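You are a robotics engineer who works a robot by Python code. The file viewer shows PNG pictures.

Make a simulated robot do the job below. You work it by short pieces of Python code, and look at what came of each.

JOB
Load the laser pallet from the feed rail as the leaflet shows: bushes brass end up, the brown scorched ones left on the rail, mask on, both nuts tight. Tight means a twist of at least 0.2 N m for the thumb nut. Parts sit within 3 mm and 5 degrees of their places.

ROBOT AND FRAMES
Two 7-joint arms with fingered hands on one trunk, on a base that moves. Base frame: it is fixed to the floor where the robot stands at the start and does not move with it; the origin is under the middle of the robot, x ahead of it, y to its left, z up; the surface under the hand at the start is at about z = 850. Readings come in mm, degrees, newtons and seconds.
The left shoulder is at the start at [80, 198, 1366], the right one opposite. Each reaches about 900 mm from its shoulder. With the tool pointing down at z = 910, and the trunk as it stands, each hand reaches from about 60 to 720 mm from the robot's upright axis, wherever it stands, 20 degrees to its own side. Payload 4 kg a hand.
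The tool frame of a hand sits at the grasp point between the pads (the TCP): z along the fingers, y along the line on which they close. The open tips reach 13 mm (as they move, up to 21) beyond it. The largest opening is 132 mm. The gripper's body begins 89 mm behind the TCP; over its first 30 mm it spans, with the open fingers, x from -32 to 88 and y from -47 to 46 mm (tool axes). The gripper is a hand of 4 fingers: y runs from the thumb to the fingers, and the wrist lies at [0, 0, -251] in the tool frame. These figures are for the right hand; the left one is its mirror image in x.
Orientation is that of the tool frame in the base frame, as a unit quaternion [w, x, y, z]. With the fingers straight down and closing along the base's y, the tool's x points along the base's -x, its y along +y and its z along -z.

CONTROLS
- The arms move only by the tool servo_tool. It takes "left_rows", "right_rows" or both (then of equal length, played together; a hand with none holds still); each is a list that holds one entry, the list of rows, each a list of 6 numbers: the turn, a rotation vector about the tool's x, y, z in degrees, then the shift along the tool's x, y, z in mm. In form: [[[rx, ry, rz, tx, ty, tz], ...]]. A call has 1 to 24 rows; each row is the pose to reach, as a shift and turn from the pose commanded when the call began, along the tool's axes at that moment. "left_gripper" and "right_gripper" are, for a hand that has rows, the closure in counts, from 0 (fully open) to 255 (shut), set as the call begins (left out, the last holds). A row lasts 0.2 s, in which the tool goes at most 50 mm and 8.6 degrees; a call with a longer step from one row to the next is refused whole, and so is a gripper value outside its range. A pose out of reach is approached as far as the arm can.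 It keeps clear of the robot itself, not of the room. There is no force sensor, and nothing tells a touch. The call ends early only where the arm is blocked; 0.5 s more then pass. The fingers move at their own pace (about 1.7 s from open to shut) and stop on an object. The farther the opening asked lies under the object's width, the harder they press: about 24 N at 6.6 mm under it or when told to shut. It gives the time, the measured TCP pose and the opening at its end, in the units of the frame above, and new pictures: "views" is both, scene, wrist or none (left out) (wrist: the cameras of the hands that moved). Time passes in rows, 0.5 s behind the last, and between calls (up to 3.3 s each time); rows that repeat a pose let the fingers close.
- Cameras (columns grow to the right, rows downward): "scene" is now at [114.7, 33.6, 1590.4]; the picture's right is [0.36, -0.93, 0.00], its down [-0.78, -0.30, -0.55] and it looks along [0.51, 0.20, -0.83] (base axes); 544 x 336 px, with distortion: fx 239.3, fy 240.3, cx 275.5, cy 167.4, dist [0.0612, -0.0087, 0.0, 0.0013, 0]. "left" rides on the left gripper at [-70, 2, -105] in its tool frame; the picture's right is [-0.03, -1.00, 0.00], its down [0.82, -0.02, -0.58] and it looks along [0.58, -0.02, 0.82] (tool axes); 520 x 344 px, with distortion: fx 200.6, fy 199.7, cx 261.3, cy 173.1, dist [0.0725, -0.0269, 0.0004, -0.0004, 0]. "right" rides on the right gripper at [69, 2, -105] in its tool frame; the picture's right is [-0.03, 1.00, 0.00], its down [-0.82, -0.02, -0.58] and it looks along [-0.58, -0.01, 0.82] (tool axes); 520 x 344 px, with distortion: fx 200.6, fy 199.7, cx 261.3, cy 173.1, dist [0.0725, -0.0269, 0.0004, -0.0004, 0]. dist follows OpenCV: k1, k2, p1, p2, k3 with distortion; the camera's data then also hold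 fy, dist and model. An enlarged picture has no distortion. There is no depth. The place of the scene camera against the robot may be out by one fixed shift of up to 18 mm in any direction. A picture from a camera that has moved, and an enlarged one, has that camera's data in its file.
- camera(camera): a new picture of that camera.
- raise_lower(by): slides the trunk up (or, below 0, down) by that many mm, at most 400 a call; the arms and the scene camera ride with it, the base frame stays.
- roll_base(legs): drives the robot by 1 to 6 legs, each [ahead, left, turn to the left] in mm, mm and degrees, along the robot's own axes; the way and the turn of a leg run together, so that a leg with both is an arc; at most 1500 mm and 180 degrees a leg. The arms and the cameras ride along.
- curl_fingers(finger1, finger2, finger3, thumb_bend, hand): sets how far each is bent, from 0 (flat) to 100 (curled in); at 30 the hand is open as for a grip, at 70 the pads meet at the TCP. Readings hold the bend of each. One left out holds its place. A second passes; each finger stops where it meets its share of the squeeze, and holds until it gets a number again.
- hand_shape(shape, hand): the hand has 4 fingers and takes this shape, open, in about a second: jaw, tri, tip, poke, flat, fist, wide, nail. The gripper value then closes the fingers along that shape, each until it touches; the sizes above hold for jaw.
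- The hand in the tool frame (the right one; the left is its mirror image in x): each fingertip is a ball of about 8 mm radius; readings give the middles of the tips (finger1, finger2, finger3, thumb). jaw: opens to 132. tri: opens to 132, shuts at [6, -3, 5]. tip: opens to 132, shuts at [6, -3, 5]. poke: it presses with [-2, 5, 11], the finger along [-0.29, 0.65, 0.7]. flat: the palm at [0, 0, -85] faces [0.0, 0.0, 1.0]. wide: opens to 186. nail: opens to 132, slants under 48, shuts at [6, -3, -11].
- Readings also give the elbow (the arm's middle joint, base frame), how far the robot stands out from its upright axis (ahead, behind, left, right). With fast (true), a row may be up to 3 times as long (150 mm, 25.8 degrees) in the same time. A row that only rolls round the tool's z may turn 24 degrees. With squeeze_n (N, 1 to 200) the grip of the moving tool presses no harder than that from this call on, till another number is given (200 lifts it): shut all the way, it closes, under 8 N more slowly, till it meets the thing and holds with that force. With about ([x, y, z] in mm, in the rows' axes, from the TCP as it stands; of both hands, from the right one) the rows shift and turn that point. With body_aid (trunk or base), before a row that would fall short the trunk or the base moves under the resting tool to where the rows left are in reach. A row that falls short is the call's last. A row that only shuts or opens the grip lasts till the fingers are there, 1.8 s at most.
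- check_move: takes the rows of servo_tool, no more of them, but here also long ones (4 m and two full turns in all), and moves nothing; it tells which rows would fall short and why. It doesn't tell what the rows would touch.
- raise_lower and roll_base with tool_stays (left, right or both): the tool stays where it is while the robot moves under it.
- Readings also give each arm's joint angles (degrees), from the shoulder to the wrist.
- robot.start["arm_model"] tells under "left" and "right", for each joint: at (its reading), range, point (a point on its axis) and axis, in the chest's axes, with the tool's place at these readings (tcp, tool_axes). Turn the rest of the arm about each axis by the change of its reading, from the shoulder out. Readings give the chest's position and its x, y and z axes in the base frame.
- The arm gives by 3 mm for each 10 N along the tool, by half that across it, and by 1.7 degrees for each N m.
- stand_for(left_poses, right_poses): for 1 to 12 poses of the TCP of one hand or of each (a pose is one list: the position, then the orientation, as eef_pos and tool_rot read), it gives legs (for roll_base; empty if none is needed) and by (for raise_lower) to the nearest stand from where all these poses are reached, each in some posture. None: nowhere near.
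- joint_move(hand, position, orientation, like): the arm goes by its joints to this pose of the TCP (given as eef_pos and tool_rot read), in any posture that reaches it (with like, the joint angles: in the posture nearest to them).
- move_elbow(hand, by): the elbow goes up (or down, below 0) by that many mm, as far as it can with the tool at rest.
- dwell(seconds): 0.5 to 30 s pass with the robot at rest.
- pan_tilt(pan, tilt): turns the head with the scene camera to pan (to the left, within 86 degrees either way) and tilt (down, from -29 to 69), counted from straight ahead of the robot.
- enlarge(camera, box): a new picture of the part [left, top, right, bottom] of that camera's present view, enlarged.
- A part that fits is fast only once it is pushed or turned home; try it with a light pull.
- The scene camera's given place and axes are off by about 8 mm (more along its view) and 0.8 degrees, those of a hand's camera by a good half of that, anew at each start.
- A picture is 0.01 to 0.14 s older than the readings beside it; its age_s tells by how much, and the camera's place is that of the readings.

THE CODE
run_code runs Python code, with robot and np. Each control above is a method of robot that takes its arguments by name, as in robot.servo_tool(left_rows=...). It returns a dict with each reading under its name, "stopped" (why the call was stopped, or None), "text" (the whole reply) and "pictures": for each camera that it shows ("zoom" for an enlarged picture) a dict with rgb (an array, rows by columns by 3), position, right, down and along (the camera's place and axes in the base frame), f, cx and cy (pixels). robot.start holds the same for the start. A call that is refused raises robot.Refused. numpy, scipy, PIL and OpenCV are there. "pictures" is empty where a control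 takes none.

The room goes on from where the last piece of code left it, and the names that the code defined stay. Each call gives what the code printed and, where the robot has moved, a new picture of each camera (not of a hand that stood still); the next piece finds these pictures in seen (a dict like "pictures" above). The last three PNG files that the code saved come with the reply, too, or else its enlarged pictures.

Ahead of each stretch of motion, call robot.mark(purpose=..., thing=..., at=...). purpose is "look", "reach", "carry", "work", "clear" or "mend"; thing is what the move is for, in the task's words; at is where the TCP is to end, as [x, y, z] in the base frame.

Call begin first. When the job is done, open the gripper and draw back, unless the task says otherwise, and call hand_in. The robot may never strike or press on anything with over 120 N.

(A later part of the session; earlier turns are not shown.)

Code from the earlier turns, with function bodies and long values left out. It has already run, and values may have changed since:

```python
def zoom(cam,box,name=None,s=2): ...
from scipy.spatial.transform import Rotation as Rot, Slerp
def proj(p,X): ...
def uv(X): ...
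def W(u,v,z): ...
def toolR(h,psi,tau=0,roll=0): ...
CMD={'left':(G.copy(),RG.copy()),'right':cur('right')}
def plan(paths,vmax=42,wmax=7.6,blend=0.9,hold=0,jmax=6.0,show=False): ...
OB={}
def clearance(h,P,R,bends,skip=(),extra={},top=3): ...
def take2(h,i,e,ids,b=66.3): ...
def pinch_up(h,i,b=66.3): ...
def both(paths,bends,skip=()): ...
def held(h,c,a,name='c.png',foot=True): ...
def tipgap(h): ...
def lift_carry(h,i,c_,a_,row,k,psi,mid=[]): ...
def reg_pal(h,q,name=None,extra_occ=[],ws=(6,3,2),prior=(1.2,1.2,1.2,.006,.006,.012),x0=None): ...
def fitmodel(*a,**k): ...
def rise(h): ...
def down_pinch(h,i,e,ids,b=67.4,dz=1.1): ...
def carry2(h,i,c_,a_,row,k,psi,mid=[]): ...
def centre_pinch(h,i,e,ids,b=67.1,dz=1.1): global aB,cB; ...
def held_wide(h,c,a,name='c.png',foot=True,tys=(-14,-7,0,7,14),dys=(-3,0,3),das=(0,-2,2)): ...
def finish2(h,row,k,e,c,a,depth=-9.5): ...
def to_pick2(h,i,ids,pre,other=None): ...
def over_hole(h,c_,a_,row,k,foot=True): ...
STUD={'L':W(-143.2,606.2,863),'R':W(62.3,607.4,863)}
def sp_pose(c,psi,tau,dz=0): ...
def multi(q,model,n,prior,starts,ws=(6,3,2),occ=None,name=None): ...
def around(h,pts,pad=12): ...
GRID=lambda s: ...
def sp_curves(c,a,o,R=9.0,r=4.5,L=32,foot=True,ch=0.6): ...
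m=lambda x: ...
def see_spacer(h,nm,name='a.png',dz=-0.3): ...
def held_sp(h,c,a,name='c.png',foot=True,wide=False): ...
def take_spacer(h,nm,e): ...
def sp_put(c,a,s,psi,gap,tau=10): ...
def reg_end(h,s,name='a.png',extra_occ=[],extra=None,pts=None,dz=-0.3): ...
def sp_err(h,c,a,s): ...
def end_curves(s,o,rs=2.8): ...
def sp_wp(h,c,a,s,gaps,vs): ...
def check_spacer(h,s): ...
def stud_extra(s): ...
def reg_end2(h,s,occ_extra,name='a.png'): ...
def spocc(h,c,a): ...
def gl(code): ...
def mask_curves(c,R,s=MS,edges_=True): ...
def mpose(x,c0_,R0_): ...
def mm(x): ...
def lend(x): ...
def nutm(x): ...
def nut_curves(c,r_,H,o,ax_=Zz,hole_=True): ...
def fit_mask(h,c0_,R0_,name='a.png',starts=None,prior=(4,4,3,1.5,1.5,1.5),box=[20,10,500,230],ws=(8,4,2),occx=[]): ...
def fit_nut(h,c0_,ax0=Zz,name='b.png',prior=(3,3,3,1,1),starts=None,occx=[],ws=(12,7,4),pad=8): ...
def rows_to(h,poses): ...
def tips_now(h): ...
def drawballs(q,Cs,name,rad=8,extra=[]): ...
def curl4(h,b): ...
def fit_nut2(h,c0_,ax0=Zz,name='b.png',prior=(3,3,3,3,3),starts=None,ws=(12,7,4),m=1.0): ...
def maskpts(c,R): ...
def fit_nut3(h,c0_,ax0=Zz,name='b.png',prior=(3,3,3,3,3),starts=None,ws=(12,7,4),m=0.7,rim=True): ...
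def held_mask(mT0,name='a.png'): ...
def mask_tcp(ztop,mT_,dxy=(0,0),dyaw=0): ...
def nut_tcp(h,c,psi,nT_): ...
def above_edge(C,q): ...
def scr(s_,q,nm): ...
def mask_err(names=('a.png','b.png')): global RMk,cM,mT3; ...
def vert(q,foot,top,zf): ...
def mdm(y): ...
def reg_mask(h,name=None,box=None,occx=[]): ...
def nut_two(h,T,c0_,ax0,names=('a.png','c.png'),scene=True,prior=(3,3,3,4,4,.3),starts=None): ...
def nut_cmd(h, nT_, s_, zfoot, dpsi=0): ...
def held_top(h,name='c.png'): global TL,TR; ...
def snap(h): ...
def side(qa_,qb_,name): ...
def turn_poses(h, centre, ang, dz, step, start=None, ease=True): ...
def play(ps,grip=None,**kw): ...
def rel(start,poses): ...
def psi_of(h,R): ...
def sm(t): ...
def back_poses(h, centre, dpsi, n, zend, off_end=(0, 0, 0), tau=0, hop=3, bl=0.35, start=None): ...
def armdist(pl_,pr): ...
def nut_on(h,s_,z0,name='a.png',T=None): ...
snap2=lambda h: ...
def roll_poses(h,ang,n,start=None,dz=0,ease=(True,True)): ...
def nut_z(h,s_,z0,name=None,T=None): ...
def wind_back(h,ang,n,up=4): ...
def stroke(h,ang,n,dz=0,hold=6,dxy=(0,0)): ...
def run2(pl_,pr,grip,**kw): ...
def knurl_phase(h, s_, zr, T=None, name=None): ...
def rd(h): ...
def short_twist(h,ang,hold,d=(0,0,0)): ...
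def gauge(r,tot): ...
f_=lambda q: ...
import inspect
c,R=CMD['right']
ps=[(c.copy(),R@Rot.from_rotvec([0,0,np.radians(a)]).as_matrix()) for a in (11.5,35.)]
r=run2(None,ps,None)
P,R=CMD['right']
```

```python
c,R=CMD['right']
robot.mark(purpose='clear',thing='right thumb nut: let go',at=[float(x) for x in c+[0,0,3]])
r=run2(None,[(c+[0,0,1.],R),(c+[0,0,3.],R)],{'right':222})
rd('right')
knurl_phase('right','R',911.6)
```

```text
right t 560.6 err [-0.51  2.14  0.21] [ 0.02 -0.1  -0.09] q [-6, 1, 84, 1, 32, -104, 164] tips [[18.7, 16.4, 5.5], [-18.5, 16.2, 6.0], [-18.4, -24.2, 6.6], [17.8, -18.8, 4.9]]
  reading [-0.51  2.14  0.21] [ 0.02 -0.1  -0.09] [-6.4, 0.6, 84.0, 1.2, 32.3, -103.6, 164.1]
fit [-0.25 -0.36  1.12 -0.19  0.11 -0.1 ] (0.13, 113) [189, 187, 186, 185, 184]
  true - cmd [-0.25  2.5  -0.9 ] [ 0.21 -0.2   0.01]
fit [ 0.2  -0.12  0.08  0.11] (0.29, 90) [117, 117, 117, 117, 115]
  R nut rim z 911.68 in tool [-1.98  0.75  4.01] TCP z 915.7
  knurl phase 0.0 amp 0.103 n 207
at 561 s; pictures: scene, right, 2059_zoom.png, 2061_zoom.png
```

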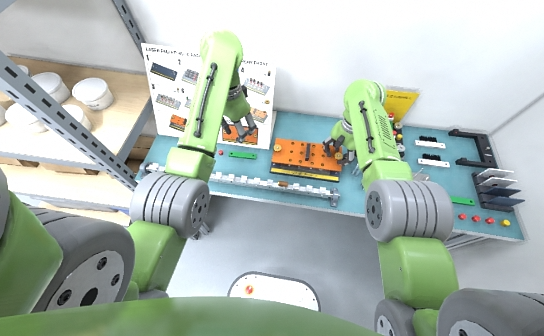

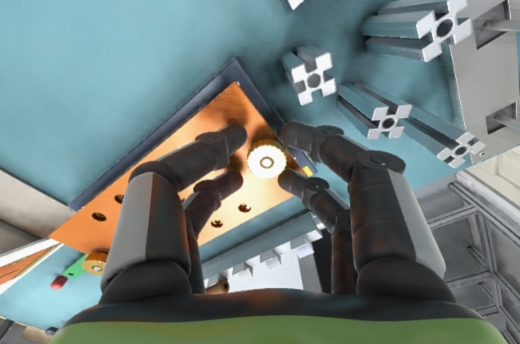

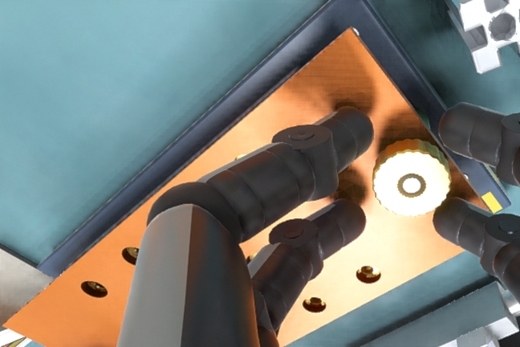

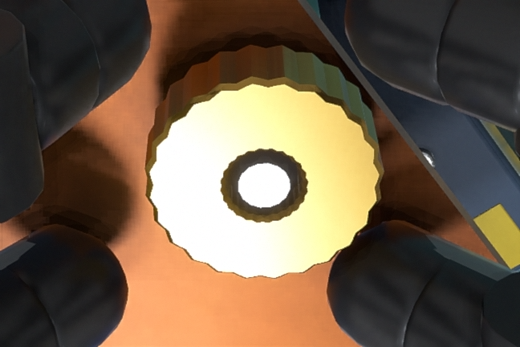

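```python
c,R=CMD['right']
print(list(OB.keys()))
for dz in (0,5,10,20,40,60):
    print(dz,clearance('right',c+[0,0,dz],R,[64]*4))
Pend=W(130,520,1040);Rend=toolR('right',-10,0)
ps=plan({'right':[(c+[0,0,16],R,9),(c+[0,0,75],R,30),(Pend,Rend)]},show=True)
for p,Rr in ps['right']:
    print(uv(p).round(1),round(psi_of('right',Rr),1),clearance('right',p,Rr,[64]*4,top=1),clearance('right',p,Rr,[30]*4,top=1))
cl,Rl=CMD['left'];print(uv(cl),psi_of('left',Rl),clearance('left',cl,Rl,[15]*4))
print(robot.check_move(right_rows=rows_to('right',ps['right']))['text'][:300])
```

```text
['stL', 'stR', 'b5', 'b11', 'rail', 'pillowR', 'pillowL', 'strips', 'pallet', 'P1', 'P2', 'P3', 'P4', 'post', 'leaflet', 'sample', 'jigplate', 'jig0', 'jig1', 'jig2', 'jig3', 'redcap', 'greenbar', 'spL', 'spR', 'mask', 'rack', 'cards', 'green2', 'fork', 'brush', 'wallR']
0 [(5.1, 'mask', 'distal'), (10.5, 'P1', 'distal'), (12.5, 'stR', 'distal')]
5 [(10.1, 'mask', 'distal'), (10.8, 'P1', 'distal'), (13.0, 'stR', 'distal')]
10 [(12.4, 'P1', 'distal'), (14.6, 'stR', 'distal'), (15.1, 'mask', 'distal')]
20 [(18.2, 'P1', 'distal'), (20.3, 'stR', 'distal'), (25.1, 'mask', 'distal')]
40 [(34.7, 'P1', 'distal'), (36.4, 'stR', 'distal'), (45.1, 'mask', 'distal')]
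60 [(53.4, 'P1', 'distal'), (54.9, 'stR', 'distal'), (61.8, 'P2', 'distal')]
right rows 13 ik err 0.2 qend [   2  -27   95   48   66 -155  164] min [  -6  -27   84    2   33 -155  164] max [   2    0   95   48   66 -104  170]
[ 63.3 606.8 918.4] -35.1 [(6.9, 'mask', 'distal')] [(-5.7, 'P2', 'distal')]
[ 63.3 606.8 926.5] -35.1 [(12.3, 'P1', 'distal')] [(-0.5, 'P2', 'distal')]
[ 63.3 606.8 942.1] -35.1 [(22.4, 'P1', 'distal')] [(14.8, 'P2', 'distal')]
[ 63.3 606.8 970.9] -35.1 [(47.9, 'P1', 'distal')] [(43.5, 'P2', 'distal')]
[ 66.8 602.3 991.4] -33.8 [(67.9, 'stR', 'distal')] [(64.1, 'P2', 'distal')]
[ 73.6 593.4 998.9] -31.2 [(74.1, 'stR', 'distal')] [(71.8, 'P2', 'distal')]
[  80.7  584.2 1004.2] -28.5 [(78.8, 'P2', 'distal')] [(77.8, 'P4', 'distal')]
[  88.1  574.5 1009.6] -25.7 [(83.2, 'P2', 'distal')] [(80.1, 'jig3', 'distal')]
[  96.3  563.9 1015.5] -22.7 [(88.8, 'P2', 'distal')] [(80.2, 'jig3', 'distal')]
[ 105.2  552.2 1022. ] -19.3 [(95.7, 'P2', 'distal')] [(82.5, 'jig3', 'distal')]
[ 115.2  539.2 1029.3] -15.6 [(103.5, 'P4', 'distal')] [(83.1, 'jig0', 'distal')]
[ 126.2  524.9 1037.2] -11.4 [(114.0, 'jig0', 'distal')] [(85.7, 'jig0', 'distal')]
[ 130.  520. 1040.] -10.0 [(113.2, 'jig0', 'distal')] [(87.3, 'jig0', 'distal')]
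[-255.  565. 1030.] 146.39140822769002 [(103.3, 'leaflet', 'distal'), (np.float64(176.4), 'table', '')]
every row is in reach
right fingertips at the last pose, as now bent (base frame): [[554.0, -13.0, 1036.0], [519.0, -15.0, 1036.0], [516.0, 25.0, 1035.0], [552.0, 23.0, 1036.0]]
at 561 s; pictures: scene
```

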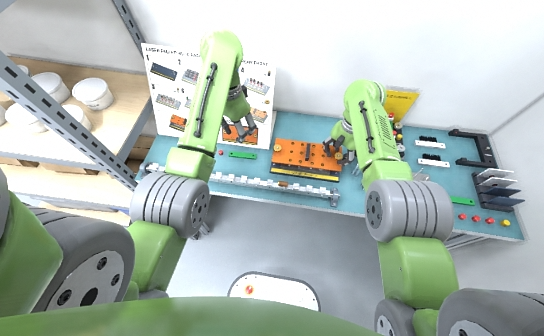

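```python
c,R=CMD['right']
Pend=W(175,535,1040);Rend=toolR('right',25,0)
ps=plan({'right':[(c+[0,0,18],R,14),(c+[0,0,80],toolR('right',-25,0),36),(Pend,Rend)]},show=True)
L=[CMD['right']]+ps['right']
for t in np.arange(0,2.01,.1):
    k=max(0,(t-.3)/.2);i=int(k);f=k-i;p=L[i][0]*(1-f)+L[i+1][0]*f
    b=max(30,64-40*t/1.7*1.15)
    print(round(t,1),uv(p).round(1),round(b),clearance('right',p,L[i][1],[b]*4,skip=('mask',),top=1))
print(robot.check_move(right_rows=rows_to('right',ps['right']))['text'][:300])
```

```text
right rows 12 ik err 0.1 qend [   8  -22   95   41   62 -150  119] min [  -6  -22   84    2   33 -150  119] max [   8    0   95   41   62 -104  165]
0.0 [ 63.3 606.8 916.6] 64 [(10.5, 'P1', 'distal')]
0.1 [ 63.3 606.8 916.6] 61 [(10.9, 'P1', 'distal')]
0.2 [ 63.3 606.8 916.6] 59 [(12.3, 'P1', 'distal')]
0.3 [ 63.3 606.8 916.6] 56 [(10.6, 'P2', 'DIP')]
0.4 [ 63.3 606.8 918.1] 53 [(9.8, 'P2', 'distal')]
0.5 [ 63.3 606.8 919.5] 50 [(7.1, 'P2', 'distal')]
0.6 [ 63.3 606.8 926.8] 48 [(6.2, 'P2', 'distal')]
0.7 [ 63.3 606.8 934. ] 45 [(8.5, 'P2', 'distal')]
0.8 [ 63.3 606.8 949.6] 42 [(22.2, 'P2', 'distal')]
0.9 [ 63.3 606.8 965.1] 40 [(37.6, 'P2', 'distal')]
1.0 [ 64.9 605.8 980.2] 37 [(52.7, 'P2', 'distal')]
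1.1 [ 66.6 604.7 995.2] 34 [(67.7, 'P2', 'distal')]
1.2 [ 72.5 600.9 998.8] 32 [(71.5, 'P2', 'distal')]
1.3 [  78.5  597.  1002.5] 30 [(75.4, 'P2', 'distal')]
1.4 [  84.7  593.  1004.9] 30 [(76.4, 'jig3', 'distal')]
1.5 [  91.   589.  1007.4] 30 [(73.3, 'jig3', 'distal')]
1.6 [  98.2  584.4 1010.2] 30 [(70.8, 'jig3', 'distal')]
1.7 [ 105.4  579.7 1013. ] 30 [(69.7, 'jig3', 'distal')]
1.8 [ 113.6  574.5 1016.2] 30 [(67.9, 'jig3', 'distal')]
1.9 [ 121.9  569.2 1019.4] 30 [(68.7, 'jig3', 'distal')]
2.0 [ 130.3  563.7 1022.6] 30 [(68.7, 'jig3', 'distal')]
every row is in reach
right fingertips at the last pose, as now bent (base frame): [[586.0, -39.0, 1036.0], [557.0, -61.0, 1036.0], [532.0, -30.0, 1035.0], [563.0, -11.0, 1036.0]]
at 561 s; pictures: scene
```

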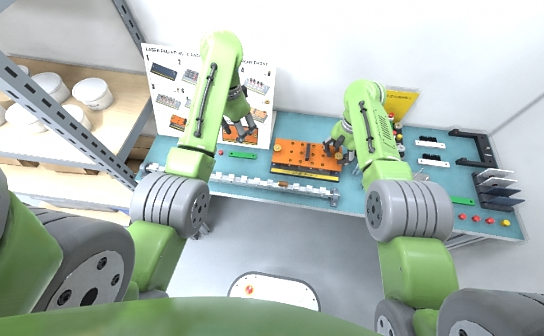

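```python
c,R=CMD['right']
Pend=W(175,535,1040);Rend=toolR('right',25,0)
robot.mark(purpose='clear',thing='hands clear of the loaded pallet',at=[float(x) for x in Pend])
r=run2(None,[(c+[0,0,z],R) for z in (8,24,48,70)],None)
ps=plan({'right':[(Pend,Rend)]})
n=len(ps['right'])
r=run2([CMD['left']]*n,ps['right'],{'right':0,'left':60})
print(r['text'][:700])
```

```text
right t 561.9 err [-0.82 -0.72  0.73] [ 0.15 -0.17 -0.06] q [-6, 0, 94, 1, 38, -116, 170] tips [[18.7, 16.4, 5.5], [-18.5, 16.2, 6.0], [-18.4, -16.6, 4.3], [18.3, -18.0, 3.9]]
left t 564.3 err [-0.36  0.11 -0.77] [ 0.27 -0.23  0.07] q [-3, -14, 89, 36, 57, -144, -64] tips [[-17.8, 79.5, 1.6], [18.2, 78.4, 3.0], [18.0, -78.9, 2.0], [-17.1, -79.7, 2.3]]
right t 564.3 err [-0.71  0.95  0.04] [0.   0.12 0.14] q [9, -22, 96, 39, 60, -148, 116] tips [[17.9, 74.4, 4.1], [-17.9, 74.3, 5.2], [-17.5, -74.8, 5.5], [17.5, -73.8, 4.8]]
time_s: 564.3
left_eef_pos: [484.3, 388.9, 1029.8]
left_tool_rot: [0.001, 0.986, -0.167, 0.003]
left_finger_gap: 139.0
left_shape: wide
left_bend: [25.0, 25.0, 26.0, 21.0]
left_fingertips: [[-17.8, 79.5, 1.6], [18.2, 78.4, 3.0], [18.0, -78.9, 2.0], [-17.1, -79.7, 2.3]]
left_joint angles: [-2.9, -13.9, 89.4, 35.8, 57.1, -143.7, -63.9]
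left_elbow: [189.2, 330.9, 1204.5]
right_eef_pos: [561.7, -38.1, 1040.4]
right_tool_rot: [-0.001, 0.942, 0.337, 0.0]
right_finger_gap: 131.1
right_shape: tip
right_bend: [30.0, 30.0, 30.0, 30.0]
right_fingertips: [[17.9, 74.4, 4.1], [-17.9, 74.3, 5.2], [-17.5, -74.8, 5.5], [17.5, -73.8, 4.8]]
right_joint angles: [8.6, -22.4, 96.5, 38.6, 60.1, -147.8, 116.4]
righ
at 564 s; pictures: scene, right, left
```

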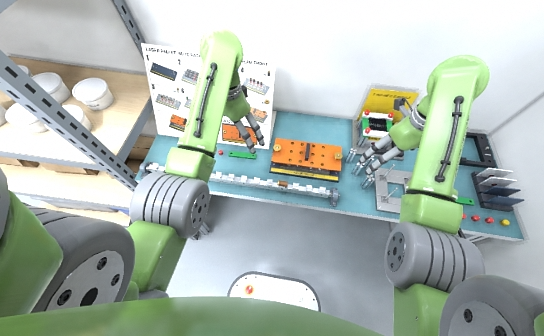

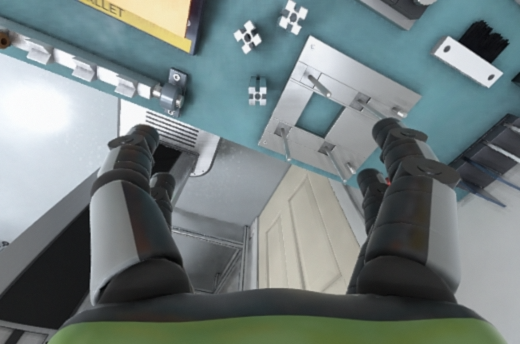

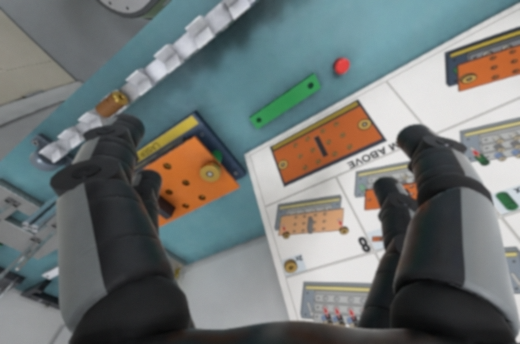

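```python
zoom('scene',[262,125,362,190],'a.png')
zoom('scene',[135,140,350,215],'b.png')
zoom('scene',[335,80,535,240],'c.png')
```

```text
at 564 s; pictures: a.png, b.png, c.png
```

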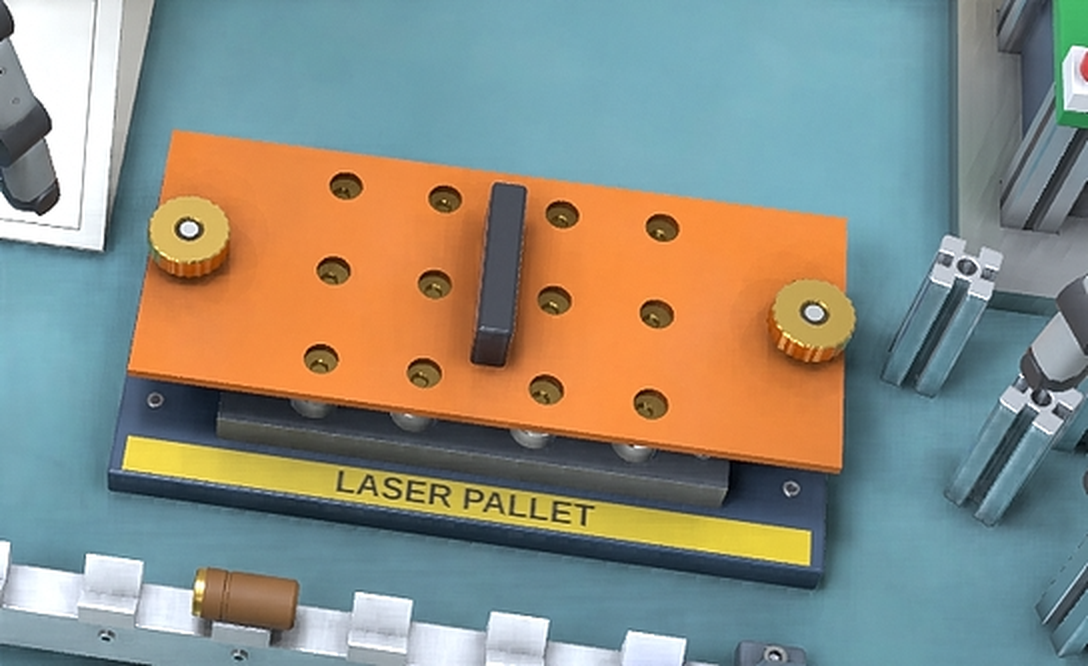

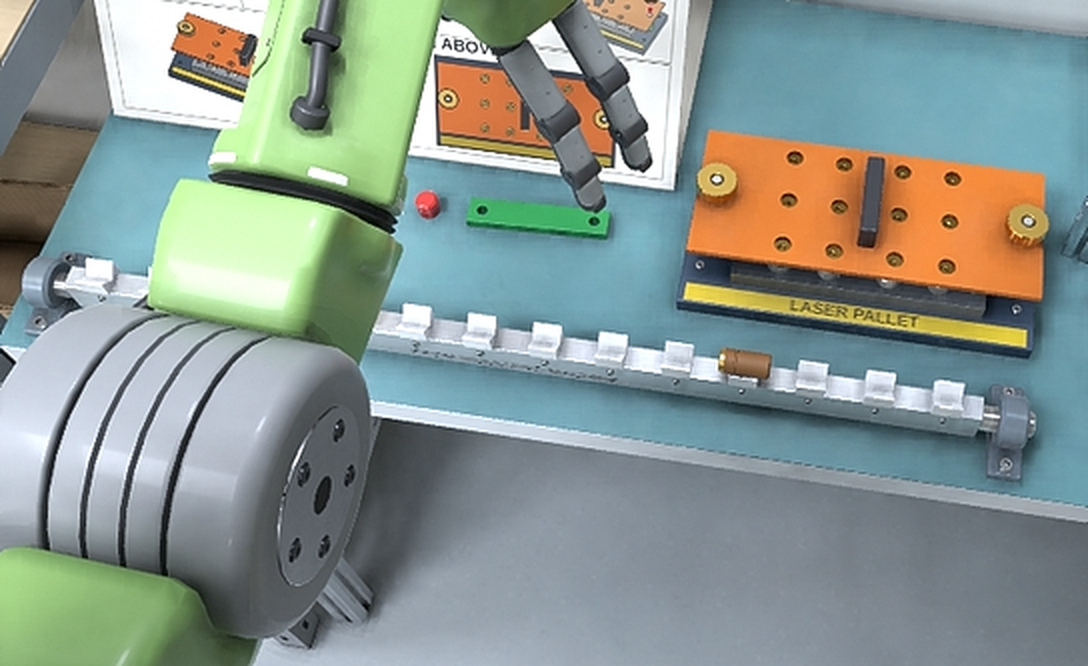

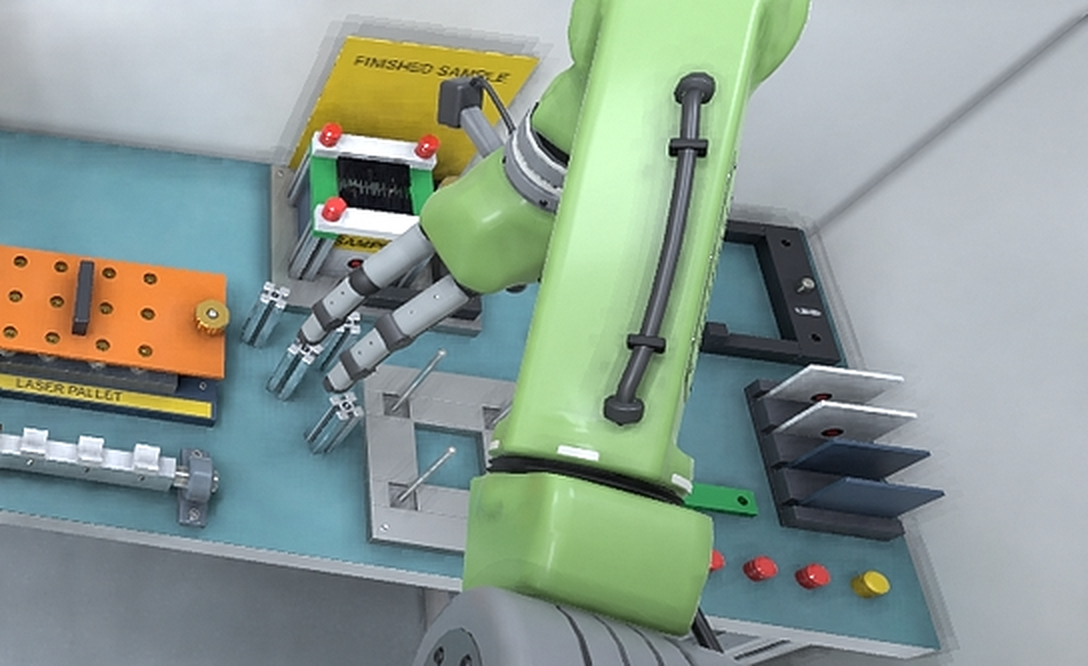

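```python
b5=OB['b5'].mean(0);print(uv(b5))
for cam in ('left','right','scene'):
    q=robot.camera(camera=cam)['pictures'][cam]
    print(cam,proj(q,b5[None]),(b5-q['position'])@q['along'])
zoom('left',[150,0,330,110],'a.png')
```

```text
[-360.   479.8  900.2]
left [[319.5 -72.1]] 155.97568712606648
right [[2799.6 1252.9]] 145.99610967377185
scene [[207.  181.1]] 775.8637630918466
at 564 s; pictures: a.png
```

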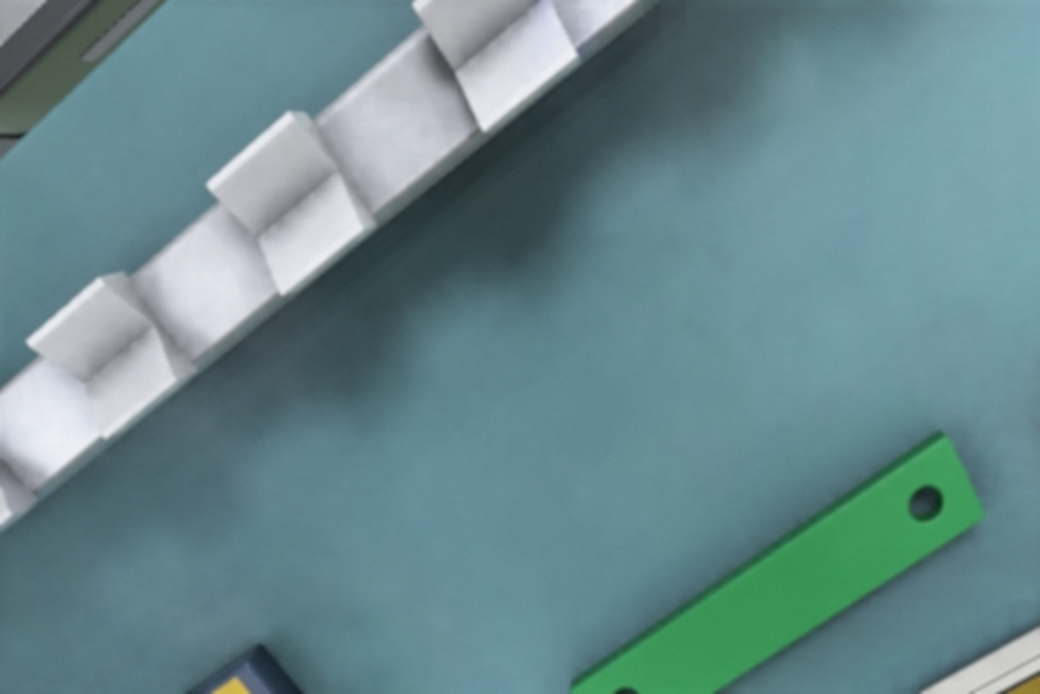

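Request:
hand_in()

```text
Handed in.
```

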